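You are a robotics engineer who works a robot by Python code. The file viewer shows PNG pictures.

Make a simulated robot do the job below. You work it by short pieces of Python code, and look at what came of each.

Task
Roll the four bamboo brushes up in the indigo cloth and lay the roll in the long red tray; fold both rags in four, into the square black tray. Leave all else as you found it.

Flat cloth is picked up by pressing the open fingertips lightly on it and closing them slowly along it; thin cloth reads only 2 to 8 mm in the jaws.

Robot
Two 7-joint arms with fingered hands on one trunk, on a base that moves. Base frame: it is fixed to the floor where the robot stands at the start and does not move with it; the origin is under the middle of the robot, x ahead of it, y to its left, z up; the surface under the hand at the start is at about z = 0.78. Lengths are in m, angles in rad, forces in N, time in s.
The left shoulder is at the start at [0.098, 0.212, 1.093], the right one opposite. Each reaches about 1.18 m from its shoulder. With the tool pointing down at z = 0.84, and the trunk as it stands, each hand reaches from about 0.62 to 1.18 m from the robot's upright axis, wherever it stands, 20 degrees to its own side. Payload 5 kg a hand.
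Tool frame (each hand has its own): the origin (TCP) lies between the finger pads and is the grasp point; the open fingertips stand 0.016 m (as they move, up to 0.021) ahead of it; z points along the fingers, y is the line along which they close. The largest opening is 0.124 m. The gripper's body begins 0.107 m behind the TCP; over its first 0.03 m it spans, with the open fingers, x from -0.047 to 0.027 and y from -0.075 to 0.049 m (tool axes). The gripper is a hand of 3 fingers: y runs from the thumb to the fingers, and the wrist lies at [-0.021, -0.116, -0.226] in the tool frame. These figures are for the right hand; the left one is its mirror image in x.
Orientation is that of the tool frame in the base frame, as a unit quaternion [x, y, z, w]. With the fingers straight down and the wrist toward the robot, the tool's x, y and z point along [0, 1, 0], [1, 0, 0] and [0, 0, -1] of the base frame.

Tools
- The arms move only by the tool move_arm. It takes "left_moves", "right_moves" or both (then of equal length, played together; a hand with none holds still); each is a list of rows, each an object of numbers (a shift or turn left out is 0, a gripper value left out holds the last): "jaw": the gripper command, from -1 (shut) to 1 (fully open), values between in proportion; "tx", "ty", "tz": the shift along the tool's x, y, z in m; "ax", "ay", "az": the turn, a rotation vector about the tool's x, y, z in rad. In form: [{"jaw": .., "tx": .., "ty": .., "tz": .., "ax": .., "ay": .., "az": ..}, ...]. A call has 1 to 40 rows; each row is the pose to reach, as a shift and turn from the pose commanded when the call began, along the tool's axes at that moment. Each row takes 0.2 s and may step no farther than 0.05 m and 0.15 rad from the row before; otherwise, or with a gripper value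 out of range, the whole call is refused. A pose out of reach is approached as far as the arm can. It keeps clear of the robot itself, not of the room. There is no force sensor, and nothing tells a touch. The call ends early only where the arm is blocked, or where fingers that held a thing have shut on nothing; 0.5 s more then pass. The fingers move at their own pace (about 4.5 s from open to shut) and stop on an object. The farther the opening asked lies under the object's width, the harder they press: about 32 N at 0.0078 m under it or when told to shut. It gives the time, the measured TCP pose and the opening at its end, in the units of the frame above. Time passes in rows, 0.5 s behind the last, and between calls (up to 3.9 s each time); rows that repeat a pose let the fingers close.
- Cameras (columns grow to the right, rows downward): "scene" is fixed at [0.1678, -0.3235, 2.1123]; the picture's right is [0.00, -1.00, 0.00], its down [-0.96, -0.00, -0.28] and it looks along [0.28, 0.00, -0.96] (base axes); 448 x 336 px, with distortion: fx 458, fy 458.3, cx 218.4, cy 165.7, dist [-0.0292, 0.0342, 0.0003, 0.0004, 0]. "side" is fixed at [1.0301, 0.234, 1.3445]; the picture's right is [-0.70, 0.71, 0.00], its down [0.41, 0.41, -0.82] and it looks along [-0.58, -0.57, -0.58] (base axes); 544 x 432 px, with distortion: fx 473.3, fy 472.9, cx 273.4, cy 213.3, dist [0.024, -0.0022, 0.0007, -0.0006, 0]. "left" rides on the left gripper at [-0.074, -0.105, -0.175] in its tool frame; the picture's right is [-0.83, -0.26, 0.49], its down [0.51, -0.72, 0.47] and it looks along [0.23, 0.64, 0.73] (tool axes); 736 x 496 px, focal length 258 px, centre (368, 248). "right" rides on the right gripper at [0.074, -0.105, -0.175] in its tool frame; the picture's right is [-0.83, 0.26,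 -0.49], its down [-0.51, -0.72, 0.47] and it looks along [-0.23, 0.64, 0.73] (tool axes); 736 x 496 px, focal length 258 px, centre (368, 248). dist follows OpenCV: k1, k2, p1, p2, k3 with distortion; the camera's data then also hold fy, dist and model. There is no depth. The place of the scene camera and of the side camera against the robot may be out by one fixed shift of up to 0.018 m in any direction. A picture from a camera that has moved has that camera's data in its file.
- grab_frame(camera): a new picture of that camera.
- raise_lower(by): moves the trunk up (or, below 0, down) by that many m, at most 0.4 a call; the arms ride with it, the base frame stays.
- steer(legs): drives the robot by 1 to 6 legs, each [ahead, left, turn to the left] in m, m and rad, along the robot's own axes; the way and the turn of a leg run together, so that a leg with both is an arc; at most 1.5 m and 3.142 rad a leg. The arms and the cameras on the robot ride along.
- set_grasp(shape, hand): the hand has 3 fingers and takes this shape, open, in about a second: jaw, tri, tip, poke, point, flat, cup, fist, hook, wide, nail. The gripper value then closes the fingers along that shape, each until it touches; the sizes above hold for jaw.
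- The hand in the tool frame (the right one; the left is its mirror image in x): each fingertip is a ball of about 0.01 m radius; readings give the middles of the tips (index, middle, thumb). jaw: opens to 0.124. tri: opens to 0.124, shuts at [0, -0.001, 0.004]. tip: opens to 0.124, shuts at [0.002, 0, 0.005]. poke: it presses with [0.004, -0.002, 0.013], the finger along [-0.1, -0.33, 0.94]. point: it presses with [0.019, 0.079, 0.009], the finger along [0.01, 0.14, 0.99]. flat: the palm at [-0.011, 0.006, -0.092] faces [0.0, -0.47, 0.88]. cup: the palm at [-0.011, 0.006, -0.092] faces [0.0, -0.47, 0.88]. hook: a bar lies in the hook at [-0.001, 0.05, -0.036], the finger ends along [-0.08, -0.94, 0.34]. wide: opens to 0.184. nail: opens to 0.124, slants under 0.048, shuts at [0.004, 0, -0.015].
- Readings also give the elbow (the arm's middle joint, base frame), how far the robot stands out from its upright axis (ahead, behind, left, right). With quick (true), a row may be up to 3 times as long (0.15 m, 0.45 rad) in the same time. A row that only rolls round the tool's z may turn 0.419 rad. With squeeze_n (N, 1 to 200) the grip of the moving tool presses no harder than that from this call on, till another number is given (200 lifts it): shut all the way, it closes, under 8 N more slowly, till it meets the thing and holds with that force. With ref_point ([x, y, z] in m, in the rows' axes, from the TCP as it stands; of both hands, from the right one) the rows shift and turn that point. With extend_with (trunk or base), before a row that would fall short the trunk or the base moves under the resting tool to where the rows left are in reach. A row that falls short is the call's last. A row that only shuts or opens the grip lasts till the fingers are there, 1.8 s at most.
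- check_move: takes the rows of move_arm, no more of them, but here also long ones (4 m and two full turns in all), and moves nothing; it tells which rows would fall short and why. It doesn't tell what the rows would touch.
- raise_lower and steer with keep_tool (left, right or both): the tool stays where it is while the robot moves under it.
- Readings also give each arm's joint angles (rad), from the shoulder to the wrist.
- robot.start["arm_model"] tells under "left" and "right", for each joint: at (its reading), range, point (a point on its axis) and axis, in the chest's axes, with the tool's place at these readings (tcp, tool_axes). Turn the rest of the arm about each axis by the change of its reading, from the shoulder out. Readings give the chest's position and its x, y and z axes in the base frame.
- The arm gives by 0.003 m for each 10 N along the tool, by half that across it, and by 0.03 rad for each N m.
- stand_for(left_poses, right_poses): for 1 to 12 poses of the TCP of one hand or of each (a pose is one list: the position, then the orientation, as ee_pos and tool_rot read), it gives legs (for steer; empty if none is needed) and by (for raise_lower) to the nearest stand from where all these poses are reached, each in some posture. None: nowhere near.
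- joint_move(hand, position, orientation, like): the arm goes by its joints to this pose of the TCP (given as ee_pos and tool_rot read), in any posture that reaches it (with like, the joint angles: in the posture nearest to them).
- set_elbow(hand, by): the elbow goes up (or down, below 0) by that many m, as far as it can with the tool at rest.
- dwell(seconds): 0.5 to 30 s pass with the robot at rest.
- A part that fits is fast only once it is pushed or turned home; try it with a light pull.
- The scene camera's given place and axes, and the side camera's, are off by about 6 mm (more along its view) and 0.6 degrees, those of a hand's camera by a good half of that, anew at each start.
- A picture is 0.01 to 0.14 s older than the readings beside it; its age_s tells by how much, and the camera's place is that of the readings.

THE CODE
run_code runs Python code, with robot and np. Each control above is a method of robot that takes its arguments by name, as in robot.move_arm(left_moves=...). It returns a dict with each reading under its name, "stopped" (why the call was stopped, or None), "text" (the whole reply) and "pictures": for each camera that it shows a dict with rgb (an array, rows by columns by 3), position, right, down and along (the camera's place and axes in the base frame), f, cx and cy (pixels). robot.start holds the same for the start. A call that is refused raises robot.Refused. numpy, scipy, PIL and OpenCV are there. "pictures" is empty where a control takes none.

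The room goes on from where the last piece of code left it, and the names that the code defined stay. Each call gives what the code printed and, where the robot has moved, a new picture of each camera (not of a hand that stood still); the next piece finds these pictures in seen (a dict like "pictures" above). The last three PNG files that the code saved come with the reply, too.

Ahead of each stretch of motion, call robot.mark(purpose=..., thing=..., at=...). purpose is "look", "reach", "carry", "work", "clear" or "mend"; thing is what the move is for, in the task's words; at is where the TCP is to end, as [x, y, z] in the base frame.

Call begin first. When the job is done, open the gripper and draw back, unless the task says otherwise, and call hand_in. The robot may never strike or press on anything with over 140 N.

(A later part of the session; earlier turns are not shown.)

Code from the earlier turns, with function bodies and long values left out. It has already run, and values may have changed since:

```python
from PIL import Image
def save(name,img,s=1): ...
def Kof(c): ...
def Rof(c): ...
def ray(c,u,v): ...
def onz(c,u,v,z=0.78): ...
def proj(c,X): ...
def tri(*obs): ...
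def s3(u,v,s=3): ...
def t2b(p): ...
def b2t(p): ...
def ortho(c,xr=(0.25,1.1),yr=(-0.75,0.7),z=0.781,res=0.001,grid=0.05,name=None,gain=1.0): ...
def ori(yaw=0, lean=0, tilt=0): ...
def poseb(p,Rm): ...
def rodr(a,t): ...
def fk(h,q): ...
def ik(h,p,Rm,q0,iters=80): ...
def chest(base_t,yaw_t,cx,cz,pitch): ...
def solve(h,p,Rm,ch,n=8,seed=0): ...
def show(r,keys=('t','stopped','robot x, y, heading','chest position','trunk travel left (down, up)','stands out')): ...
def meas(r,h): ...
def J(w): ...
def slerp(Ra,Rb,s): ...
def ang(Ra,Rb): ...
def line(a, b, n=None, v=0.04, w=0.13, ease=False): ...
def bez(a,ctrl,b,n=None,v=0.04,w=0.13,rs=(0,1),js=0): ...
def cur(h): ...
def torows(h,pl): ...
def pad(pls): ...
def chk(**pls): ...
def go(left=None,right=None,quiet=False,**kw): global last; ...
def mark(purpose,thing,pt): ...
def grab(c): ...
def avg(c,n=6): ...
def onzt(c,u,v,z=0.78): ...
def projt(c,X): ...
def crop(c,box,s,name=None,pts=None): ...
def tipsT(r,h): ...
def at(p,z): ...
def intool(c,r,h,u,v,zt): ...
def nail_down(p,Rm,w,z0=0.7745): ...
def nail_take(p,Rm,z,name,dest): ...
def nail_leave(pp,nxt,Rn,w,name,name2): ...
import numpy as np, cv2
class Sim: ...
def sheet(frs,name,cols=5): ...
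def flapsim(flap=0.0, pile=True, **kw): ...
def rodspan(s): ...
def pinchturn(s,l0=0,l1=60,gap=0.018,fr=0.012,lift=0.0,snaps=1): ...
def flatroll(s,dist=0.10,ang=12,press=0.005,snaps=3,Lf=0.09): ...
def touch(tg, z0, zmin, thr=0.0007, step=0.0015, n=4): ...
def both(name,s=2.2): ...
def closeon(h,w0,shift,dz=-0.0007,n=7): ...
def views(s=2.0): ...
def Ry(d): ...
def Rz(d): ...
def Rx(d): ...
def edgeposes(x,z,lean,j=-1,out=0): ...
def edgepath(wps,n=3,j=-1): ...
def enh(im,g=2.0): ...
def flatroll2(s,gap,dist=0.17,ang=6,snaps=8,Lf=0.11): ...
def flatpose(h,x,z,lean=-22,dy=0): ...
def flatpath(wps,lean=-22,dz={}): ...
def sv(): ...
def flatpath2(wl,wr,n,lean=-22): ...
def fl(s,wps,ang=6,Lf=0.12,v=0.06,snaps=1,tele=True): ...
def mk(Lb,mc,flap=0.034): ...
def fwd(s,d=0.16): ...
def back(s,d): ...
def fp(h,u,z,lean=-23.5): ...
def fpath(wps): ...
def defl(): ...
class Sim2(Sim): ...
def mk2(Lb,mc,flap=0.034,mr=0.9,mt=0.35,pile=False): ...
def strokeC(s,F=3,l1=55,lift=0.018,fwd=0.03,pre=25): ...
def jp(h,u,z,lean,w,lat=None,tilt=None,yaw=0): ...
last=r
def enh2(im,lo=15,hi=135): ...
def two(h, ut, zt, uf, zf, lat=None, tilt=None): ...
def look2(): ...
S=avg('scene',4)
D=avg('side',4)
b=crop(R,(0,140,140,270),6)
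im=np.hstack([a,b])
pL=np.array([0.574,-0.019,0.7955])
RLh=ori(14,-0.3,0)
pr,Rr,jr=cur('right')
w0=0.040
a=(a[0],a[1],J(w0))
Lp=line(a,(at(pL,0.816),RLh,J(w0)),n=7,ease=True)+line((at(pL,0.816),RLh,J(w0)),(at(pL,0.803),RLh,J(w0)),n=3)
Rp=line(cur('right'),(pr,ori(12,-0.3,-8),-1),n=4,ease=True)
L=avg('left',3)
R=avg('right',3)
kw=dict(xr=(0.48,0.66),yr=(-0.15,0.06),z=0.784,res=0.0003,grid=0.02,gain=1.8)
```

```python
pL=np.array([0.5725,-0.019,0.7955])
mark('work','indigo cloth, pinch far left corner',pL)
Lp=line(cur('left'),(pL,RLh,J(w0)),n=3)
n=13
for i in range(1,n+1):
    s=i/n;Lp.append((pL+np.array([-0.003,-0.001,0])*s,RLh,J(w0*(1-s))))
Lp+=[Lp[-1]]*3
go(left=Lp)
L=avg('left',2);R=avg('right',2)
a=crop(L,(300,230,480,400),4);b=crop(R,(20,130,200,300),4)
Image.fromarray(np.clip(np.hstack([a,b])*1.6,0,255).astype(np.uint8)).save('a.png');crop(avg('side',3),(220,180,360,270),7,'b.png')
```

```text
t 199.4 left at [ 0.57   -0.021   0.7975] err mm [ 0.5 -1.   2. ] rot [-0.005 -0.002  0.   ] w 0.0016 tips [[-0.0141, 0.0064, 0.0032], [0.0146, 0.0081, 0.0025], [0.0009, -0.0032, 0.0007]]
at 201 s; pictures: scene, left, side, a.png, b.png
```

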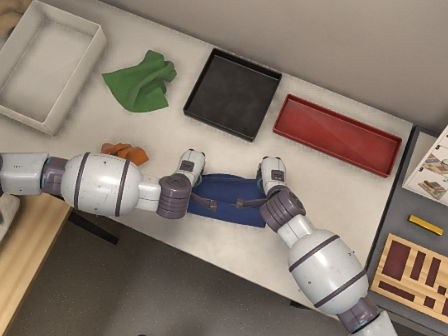

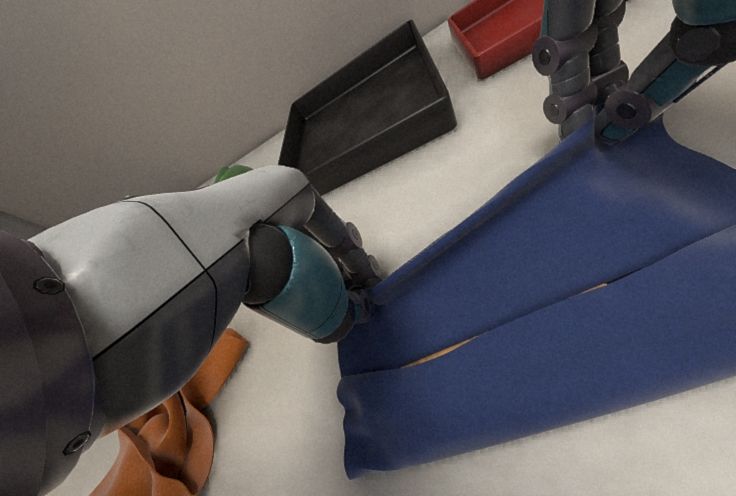

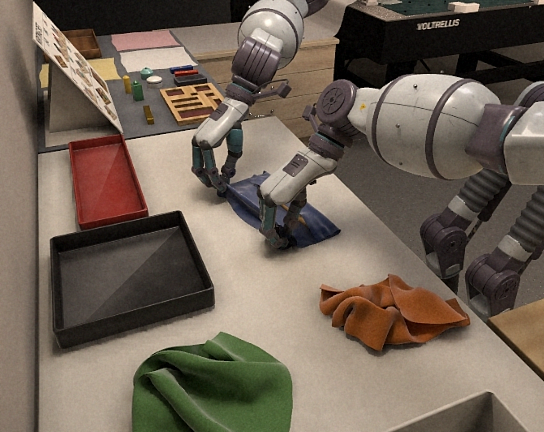

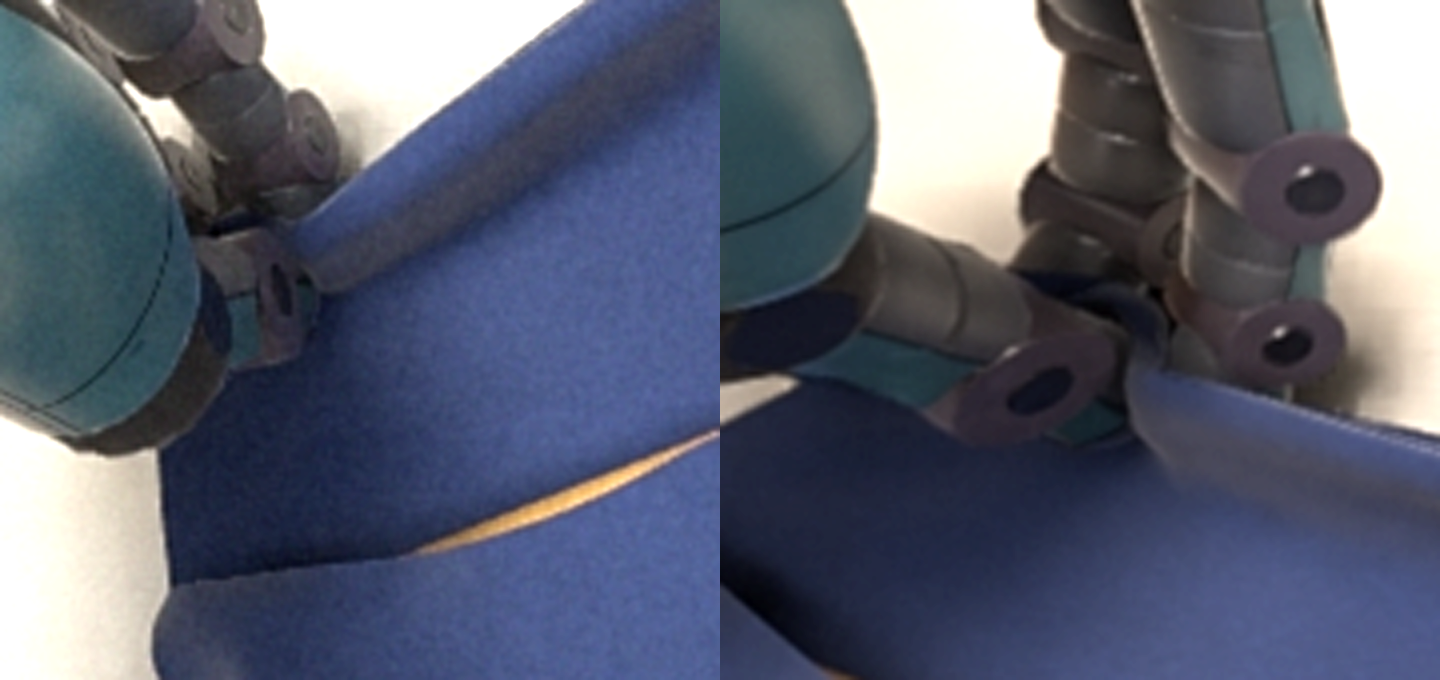

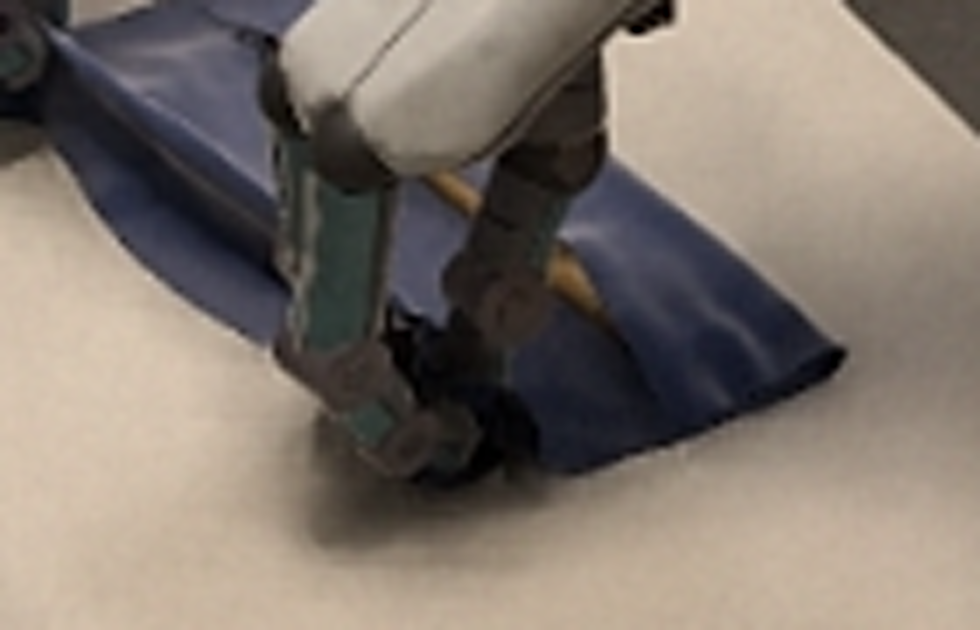

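```python
p=cur('left')[0];tg=np.array([p[0]+0.002,p[1]+0.002,0.8175])
mark('work','indigo cloth, lift far edge',tg)
go(left=line(cur('left'),(tg,RLh,-1),n=5,ease=True))
L=avg('left',2);R=avg('right',2)
a=crop(L,(300,230,480,400),4);b=crop(R,(20,100,200,270),4)
Image.fromarray(np.clip(np.hstack([a,b])*1.6,0,255).astype(np.uint8)).save('a.png');crop(avg('side',3),(220,160,360,270),7,'b.png')
kw=dict(xr=(0.42,0.68),yr=(-0.32,0.06),z=0.788,res=0.0005,grid=0.02,gain=1.8)
Image.fromarray(np.vstack([ortho(L,**kw),ortho(R,**kw)])).save('o1.png')
```

```text
t 203.1 left at [ 0.5723 -0.0178  0.8172] err mm [ 0.8  0.2 -0.3] rot [-0.001  0.001  0.   ] w 0.0008 tips [[-0.0103, 0.0044, 0.0037], [0.0152, 0.0118, 0.0049], [0.0056, -0.0031, 0.0001]]
at 203 s; pictures: scene, left, side, a.png, b.png, o1.png
```

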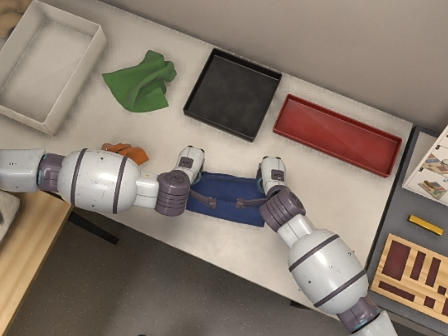

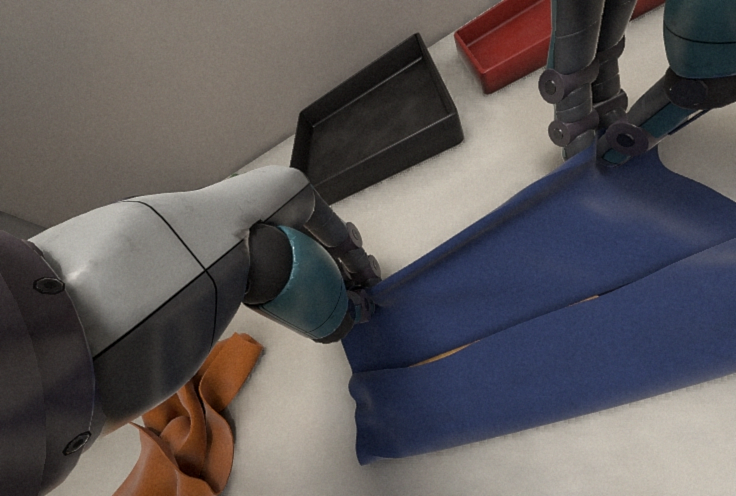

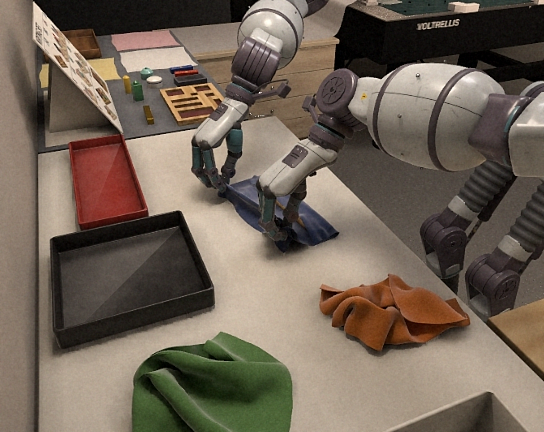

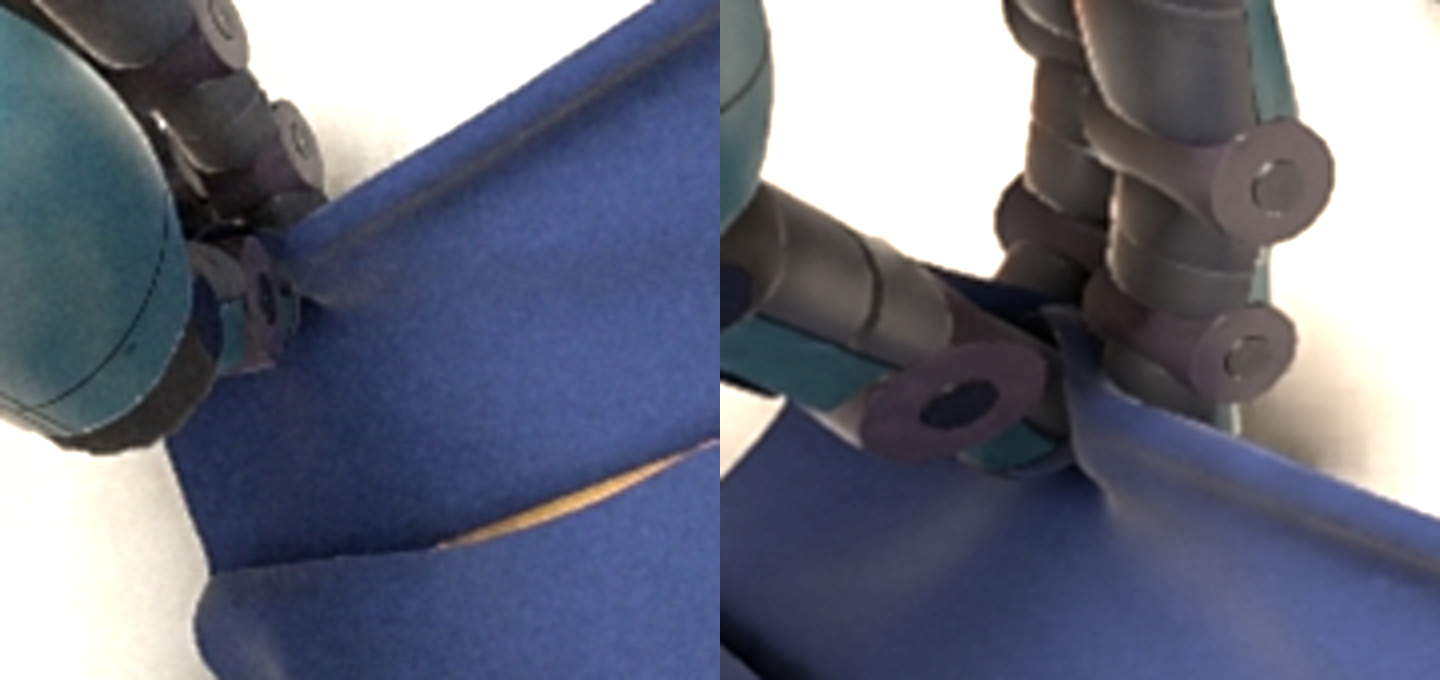

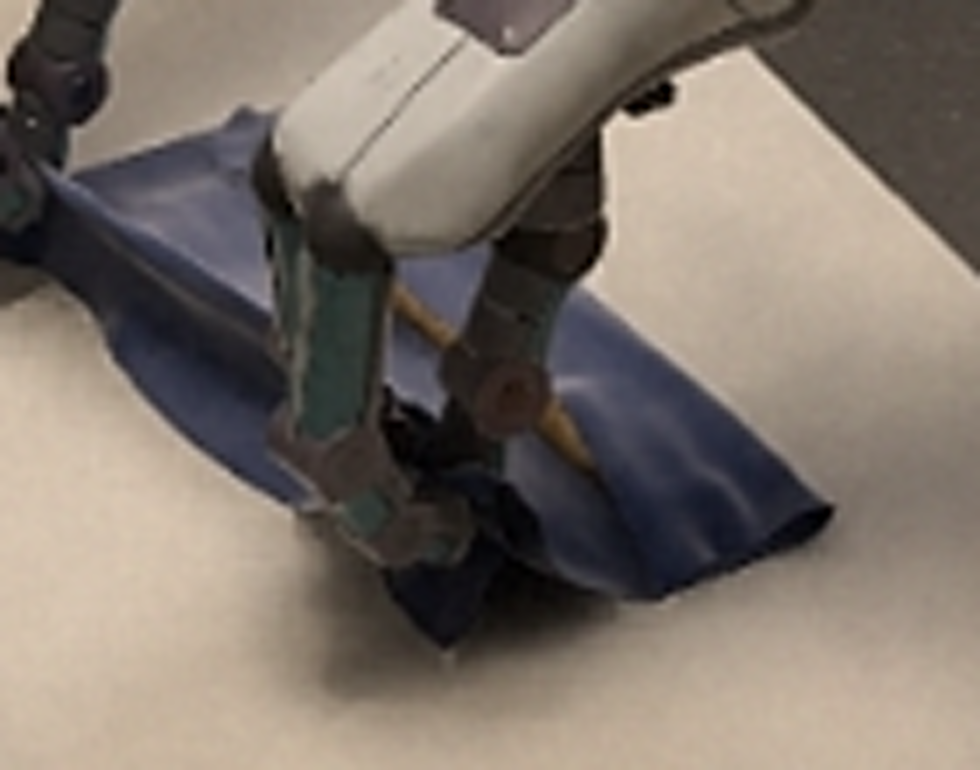

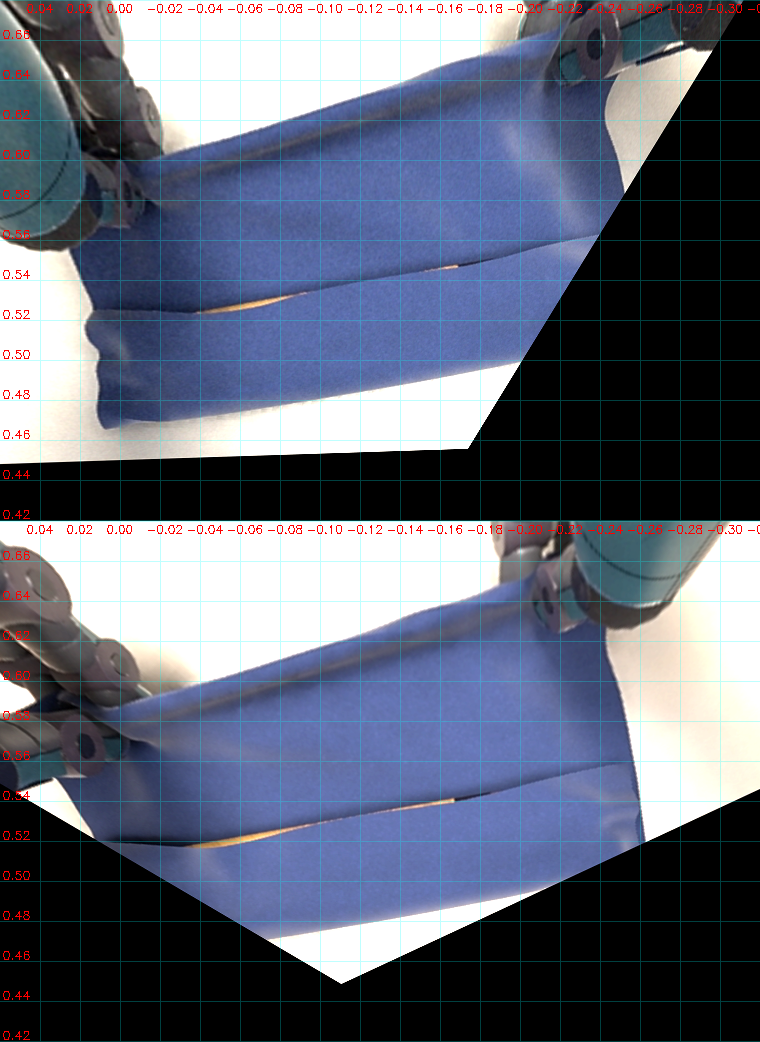

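```python
yaw=10.8;eu=np.array([np.cos(np.radians(yaw)),np.sin(np.radians(yaw)),0]);ez=np.array([0,0,1.])
def invol(h,u0,L0,ztab,th1,Rend,n=16,slack=0.005):
    p,Rm,j=cur(h);foot=at(p-eu*u0,ztab);r=0.007
    th0=np.arctan2(p[2]-0.003-ztab,u0);out=[]
    def P(th,sl):
        f=L0-r*th-sl
        return foot+eu*(r*np.sin(th)+f*np.cos(th))+ez*(r-r*np.cos(th)+f*np.sin(th)+0.003)
    d0=p-P(th0,0)
    for i in range(1,n+1):
        s=i/n;s=0.5*s+0.5*s*s*(3-2*s)
        th=th0+(np.radians(th1)-th0)*s
        out.append((P(th,slack*np.sin(np.pi*s))+d0*(1-s)**2,slerp(Rm,Rend,s),-1))
    return out
Lp=invol('left',0.057,0.067,0.782,150,ori(11,-15,3))
Rp=invol('right',0.080,0.088,0.779,158,ori(11,-15,-6))
for a,b in zip(Lp,Rp):print(a[0],b[0])
chk(left=Lp,right=Rp)
```

```text
[ 0.5686 -0.0186  0.8213] [ 0.6226 -0.2092  0.821 ]
[ 0.5646 -0.0193  0.8257] [ 0.6175 -0.2101  0.8287]
[ 0.5594 -0.0203  0.8303] [ 0.6106 -0.2114  0.8368]
[ 0.5532 -0.0215  0.8345] [ 0.6018 -0.2131  0.8446]
[ 0.5461 -0.0228  0.8382] [ 0.5913 -0.2151  0.8514]
[ 0.5384 -0.0243  0.8409] [ 0.5795 -0.2174  0.8566]
[ 0.5303 -0.0259  0.8425] [ 0.5668 -0.2198  0.8599]
[ 0.5221 -0.0274  0.8431] [ 0.5538 -0.2223  0.861 ]
[ 0.5142 -0.0289  0.8425] [ 0.541  -0.2247  0.8599]
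[ 0.5066 -0.0304  0.841 ] [ 0.529  -0.227   0.8568]
[ 0.4995 -0.0317  0.8387] [ 0.518  -0.2291  0.8521]
[ 0.4932 -0.0329  0.8357] [ 0.5086 -0.2309  0.8461]
[ 0.4878 -0.034   0.8322] [ 0.5008 -0.2324  0.8395]
[ 0.4834 -0.0348  0.8287] [ 0.4948 -0.2335  0.8327]
[ 0.48   -0.0355  0.8253] [ 0.4904 -0.2344  0.8264]
[ 0.4775 -0.0359  0.8224] [ 0.4874 -0.2349  0.8212]
CHECK every row is in reach
left fingertips at the last pose, as now bent (base frame): [[0.427, -0.236, 0.821], [0.439, -0.213, 0.82], [0.422, -0.219, 0.821]]
right fingertips at the last pose, as now bent (base frame): [[0.364, -0.404, 0.819], [0.361, -0.429, 0.817], [0.349, -0.415, 0.819]]
at 203 s; pictures: scene, side
```

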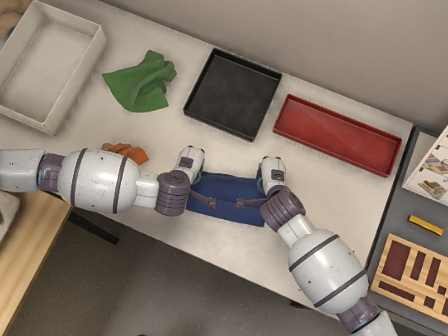

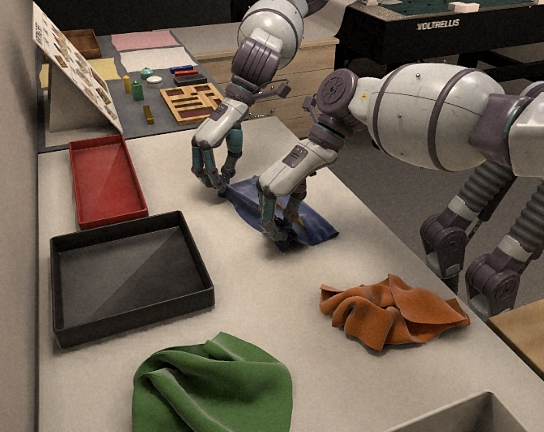

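```python
mark('work','indigo cloth, wrap round the brushes',Rp[-1][0])
go(left=Lp,right=Rp)
L=avg('left',2);R=avg('right',2)
crop(avg('side',3),(220,140,380,270),7,'b.png')
a=crop(L,(300,100,736,420),2);b=crop(R,(0,100,436,420),2)
Image.fromarray(np.clip(np.hstack([a,b])*1.5,0,255).astype(np.uint8)).save('a.png')
```

```text
t 206.7 left at [ 0.4777 -0.0359  0.8223] err mm [ 0.1  0.  -0.1] rot [0.001 0.004 0.001] w 0.0006 tips [[-0.0103, 0.0044, 0.0037], [0.0152, 0.0118, 0.0049], [0.0056, -0.0031, 0.0001]]
t 206.7 right at [ 0.4873 -0.235   0.821 ] err mm [-0.1 -0.  -0.2] rot [-0.002  0.004 -0.   ] w 0.0 tips [[0.009, 0.0092, 0.0044], [-0.0165, 0.0094, 0.0055], [-0.0047, -0.0028, 0.0009]]
at 208 s; pictures: scene, right, left, side, b.png, a.png
```

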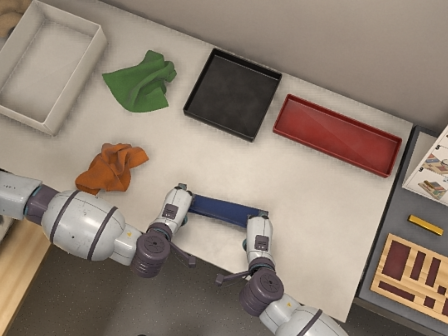

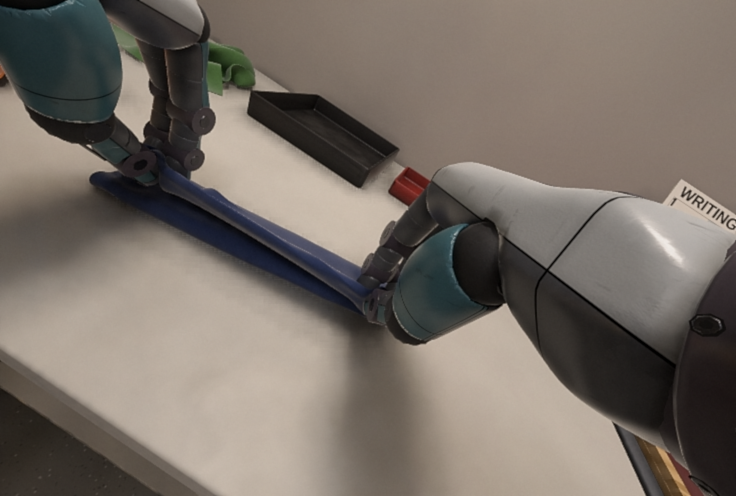

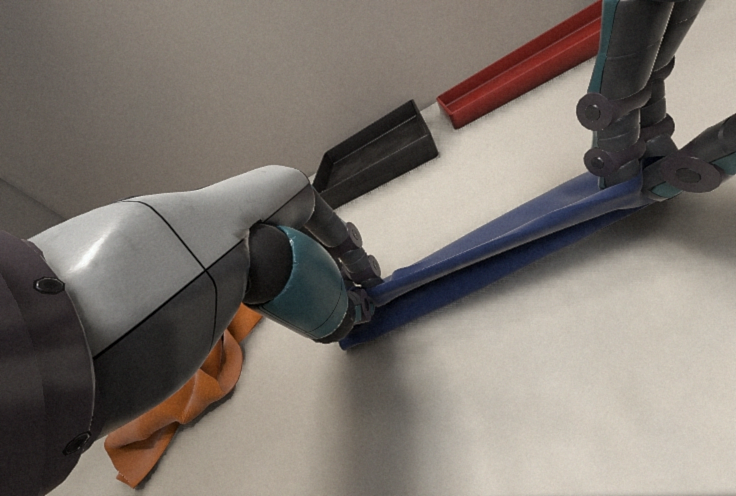

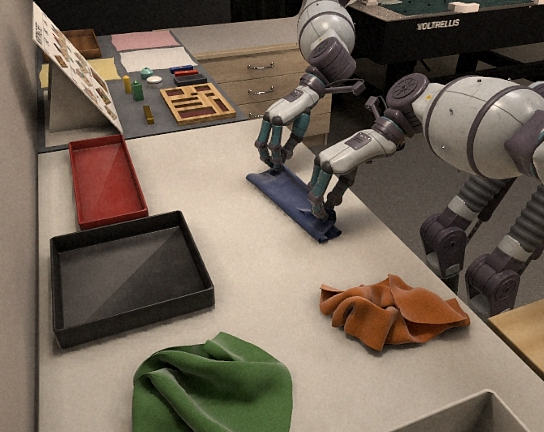

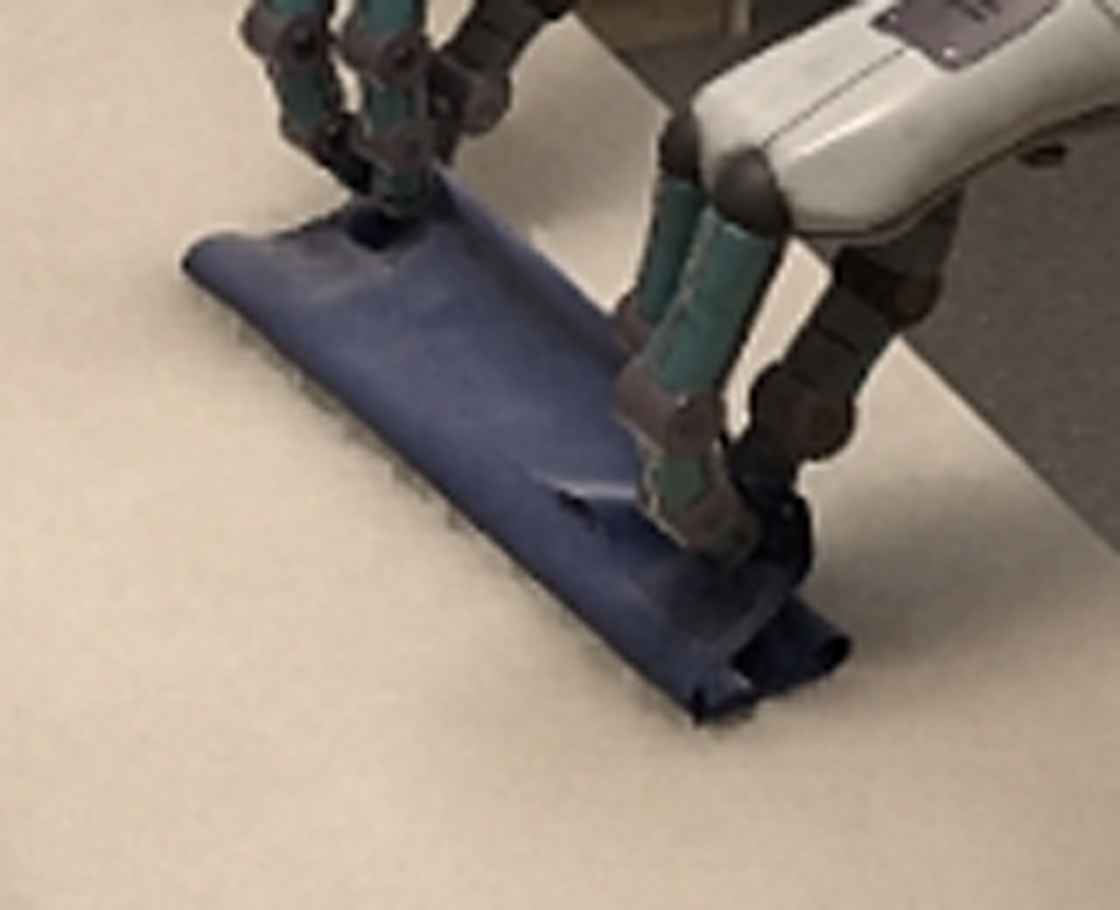

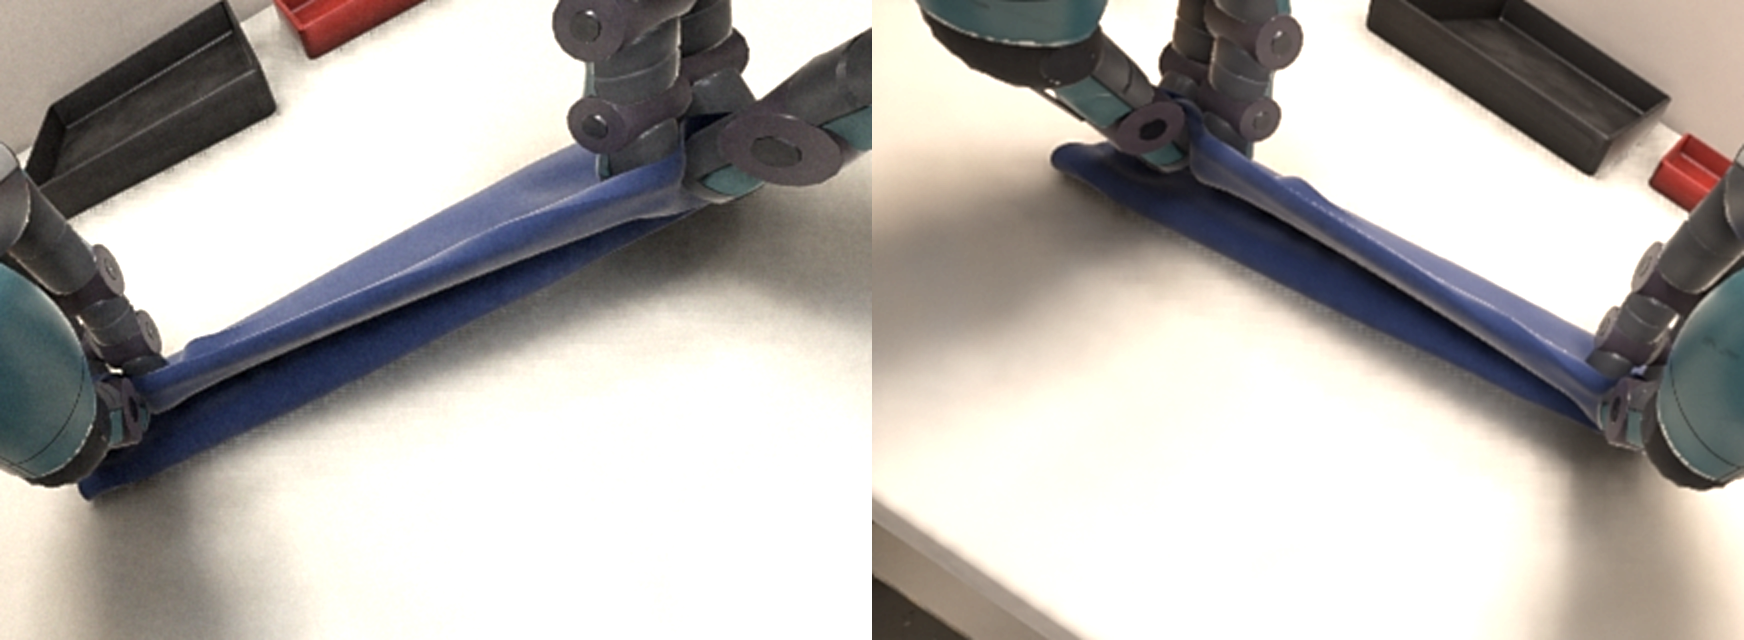

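```python
S=avg('scene',6);D=avg('side',4)
kw=dict(xr=(0.42,0.62),yr=(-0.32,0.06),res=0.0005,grid=0.02,gain=1.6)
Image.fromarray(np.vstack([np.hstack([ortho(S,z=0.787,**kw),ortho(D,z=0.782,**kw)]),np.hstack([ortho(L,z=0.785,**kw),ortho(R,z=0.782,**kw)])])).save('o1.png')
```

```text
at 214 s; pictures: o1.png
```

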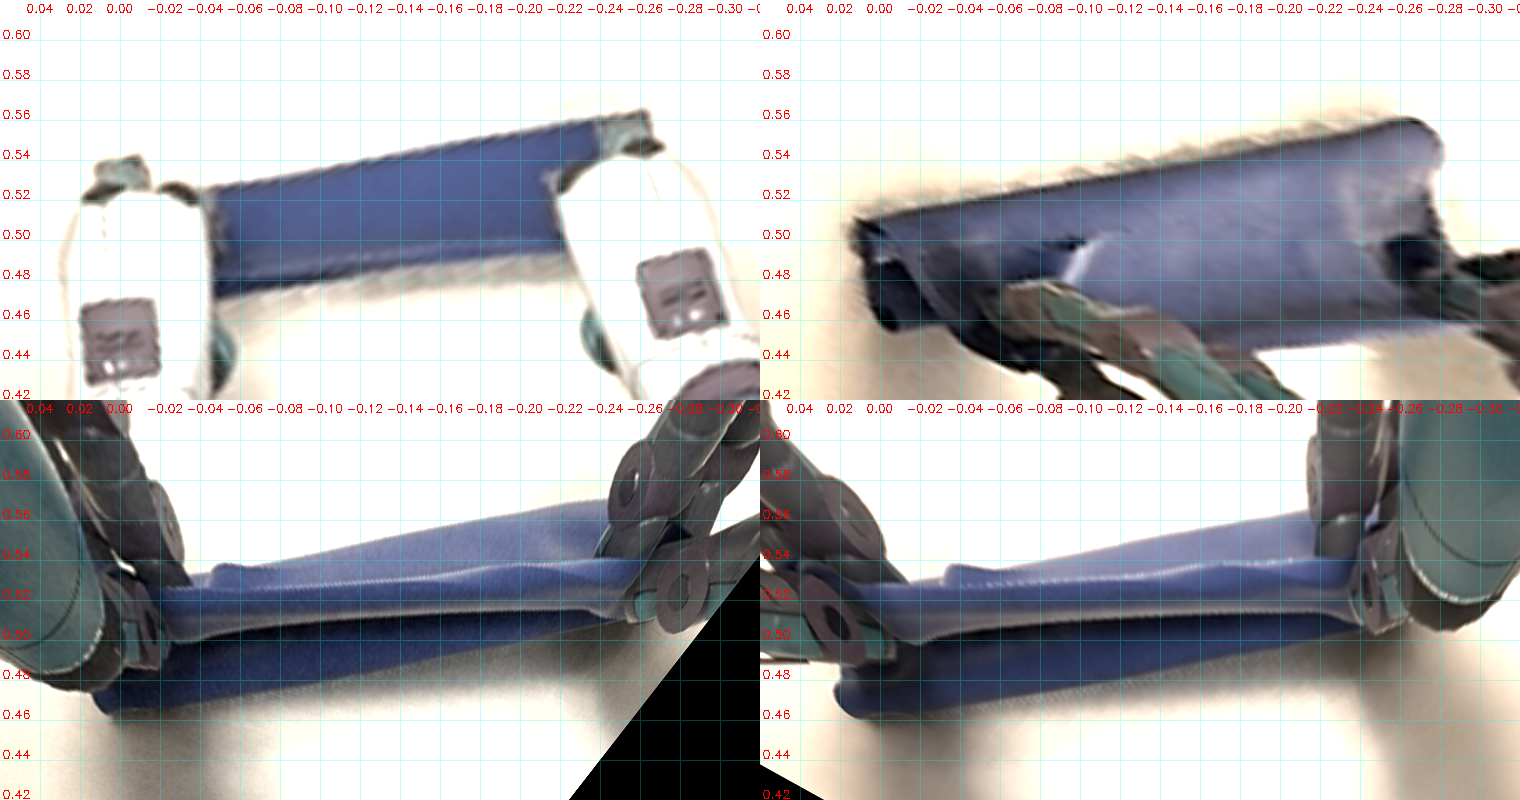

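```python
pl,Rl,_=cur('left');pr,Rr,_=cur('right')
pl1=at(pl-eu*0.007,0.8135);pr1=at(pr-eu*0.008,0.806)
g=0.036
pl2=at(pl1-eu*0.020,0.812);pr2=at(pr1-eu*0.020,0.806)
pl3=at(pl2+eu*0.012,0.85);pr3=at(pr2+eu*0.012,0.845)
mark('work','indigo cloth, lay the end down',pr1)
Lp=line(cur('left'),(pl1,Rl,-1),n=4,ease=True);Rp=line(cur('right'),(pr1,Rr,-1),n=4,ease=True)
go(left=Lp,right=Rp,quiet=True)
mark('clear','indigo cloth',pr3)
Lp=[];Rp=[]
for i in range(1,8):
    s=i/7
    Lp.append((pl1+(pl2-pl1)*max(0,s-0.15)/0.85,Rl,J(g*s)));Rp.append((pr1+(pr2-pr1)*max(0,s-0.15)/0.85,Rr,J(g*s)))
Lp+=line(Lp[-1],(pl3,Rl,J(g)),n=5,ease=True);Rp+=line(Rp[-1],(pr3,Rr,J(g)),n=5,ease=True)
go(left=Lp,right=Rp)
L=avg('left',2);R=avg('right',2)
crop(avg('side',3),(220,140,380,270),7,'b.png')
a=crop(L,(300,150,736,470),2);b=crop(R,(0,150,436,470),2)
Image.fromarray(np.clip(np.hstack([a,b])*1.5,0,255).astype(np.uint8)).save('a.png')
```

```text
t 218.7 left at [ 0.4632 -0.0387  0.8489] err mm [ 0.4 -0.  -1.1] rot [-0.     0.005  0.001] w 0.0343 tips [[-0.009, 0.0276, 0.0048], [0.0164, 0.0286, 0.0051], [-0.0011, -0.029, 0.0034]]
t 218.7 right at [ 0.4718 -0.238   0.8448] err mm [ 0.1 -0.  -0.2] rot [-0.003  0.002 -0.   ] w 0.0357 tips [[0.009, 0.0267, 0.0048], [-0.0148, 0.0277, 0.0049], [-0.0006, -0.0295, 0.0032]]
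at 219 s; pictures: scene, right, left, side, b.png, a.png
```

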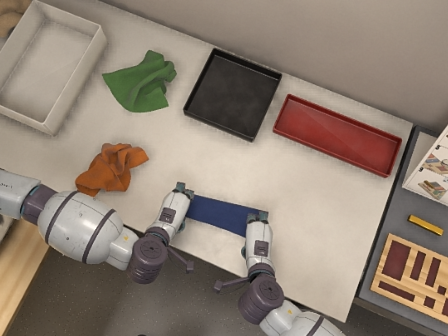

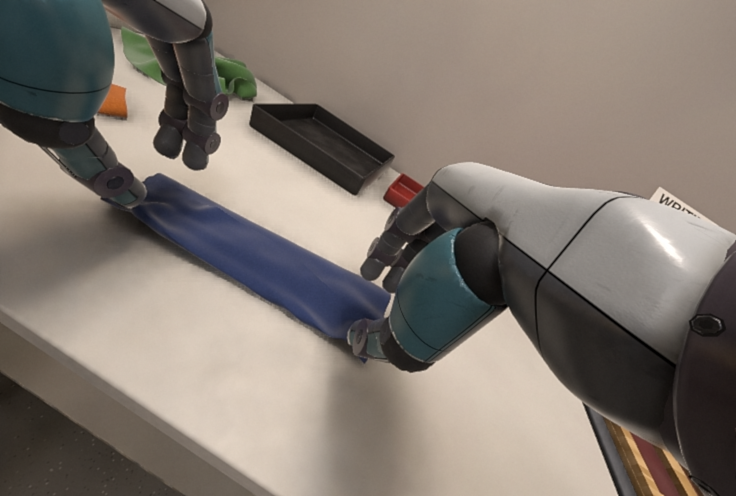

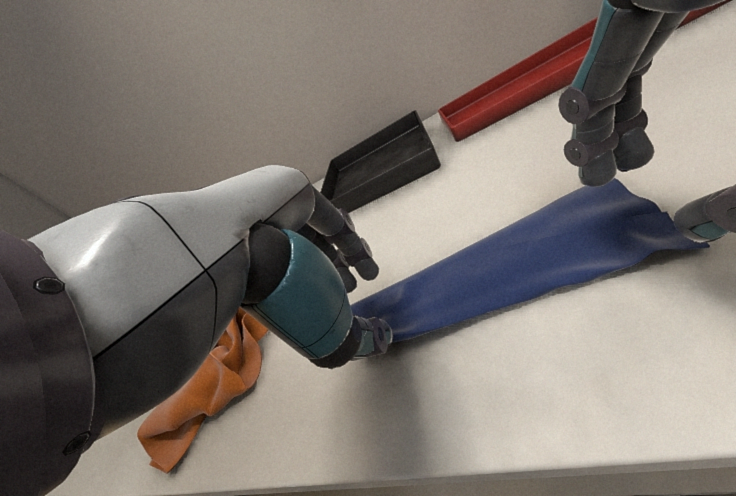

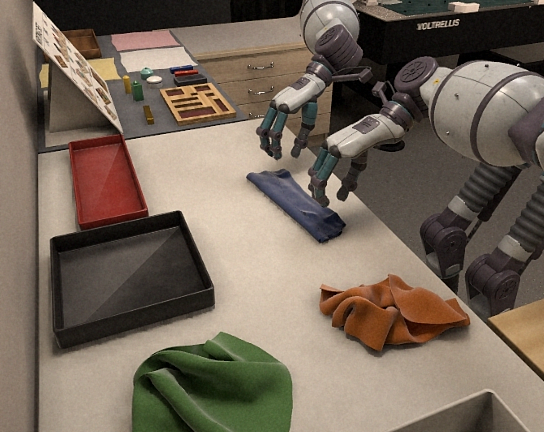

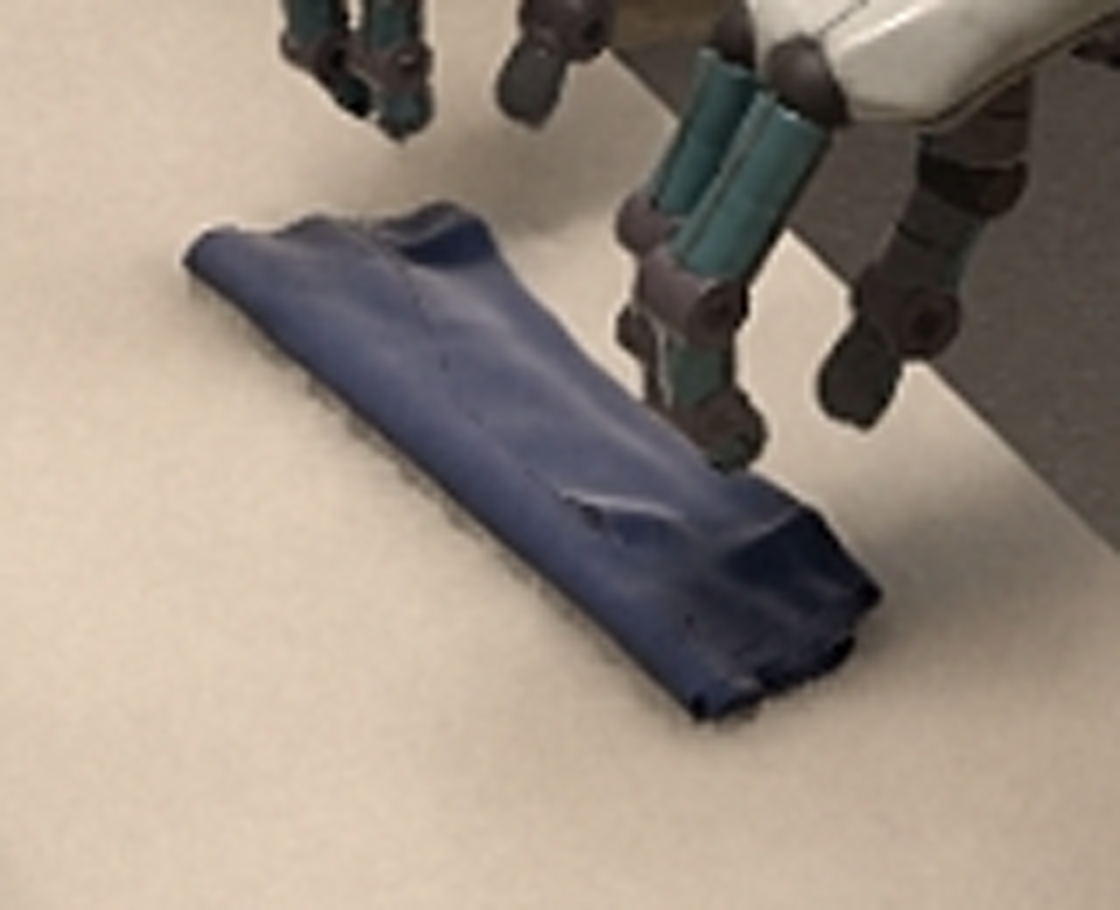

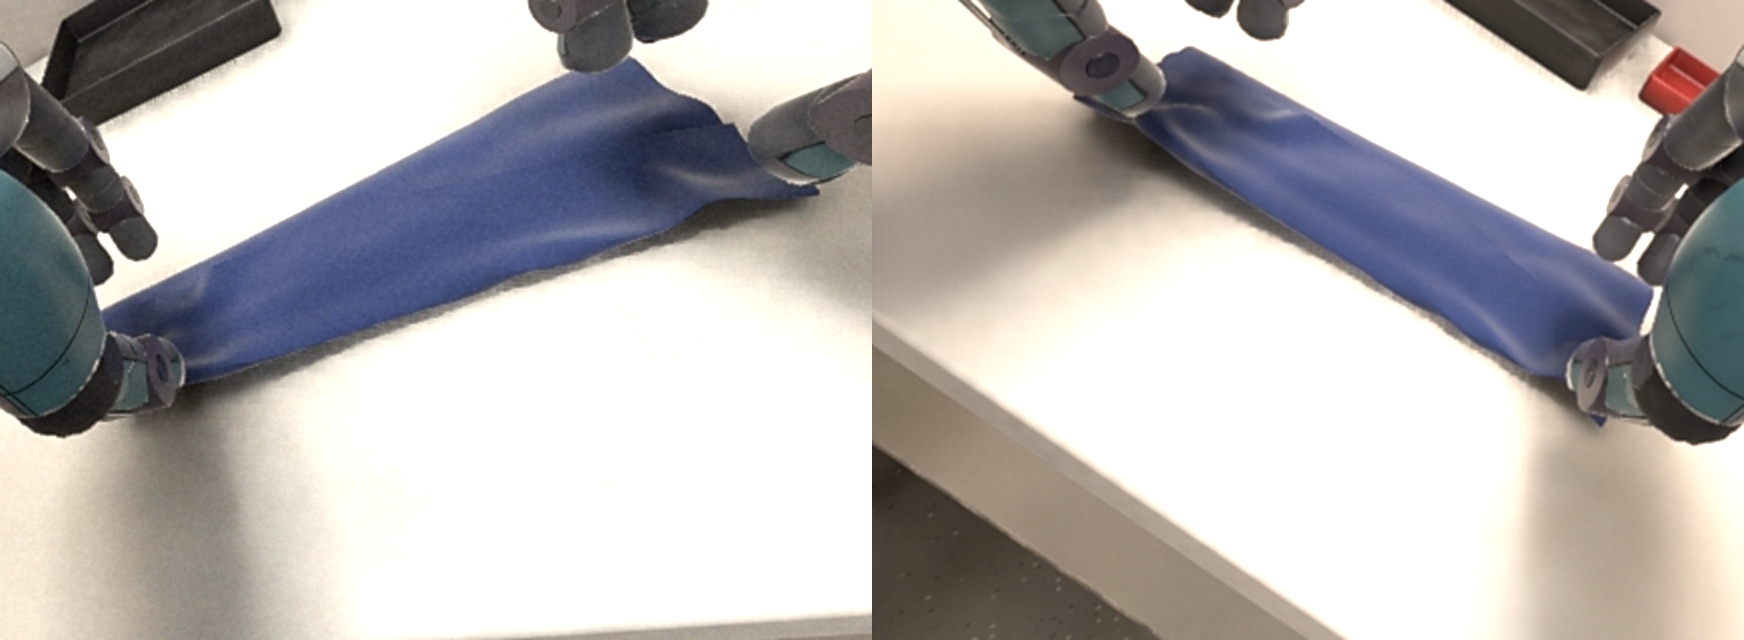

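```python
S=avg('scene',6);D=avg('side',8);L=avg('left',8);R=avg('right',8)
kw=dict(xr=(0.42,0.60),yr=(-0.31,0.05),res=0.0004,grid=0.02,gain=1.0)
def st(im,lo=20,hi=130): return np.clip((im.astype(float)-lo)/(hi-lo)*255,0,255).astype(np.uint8)
def stc(c,lo=15,hi=120):
    c=dict(c);c['rgb']=st(c['rgb'],lo,hi);return c
Image.fromarray(np.vstack([np.hstack([ortho(stc(S),z=0.79,**kw),ortho(stc(D),z=0.793,**kw)]),np.hstack([ortho(stc(L),z=0.796,**kw),ortho(stc(R),z=0.793,**kw)])])).save('o1.png')
crop(stc(D,5,140),(290,190,360,250),14,'b.png')
```

```text
at 219 s; pictures: o1.png, b.png
```

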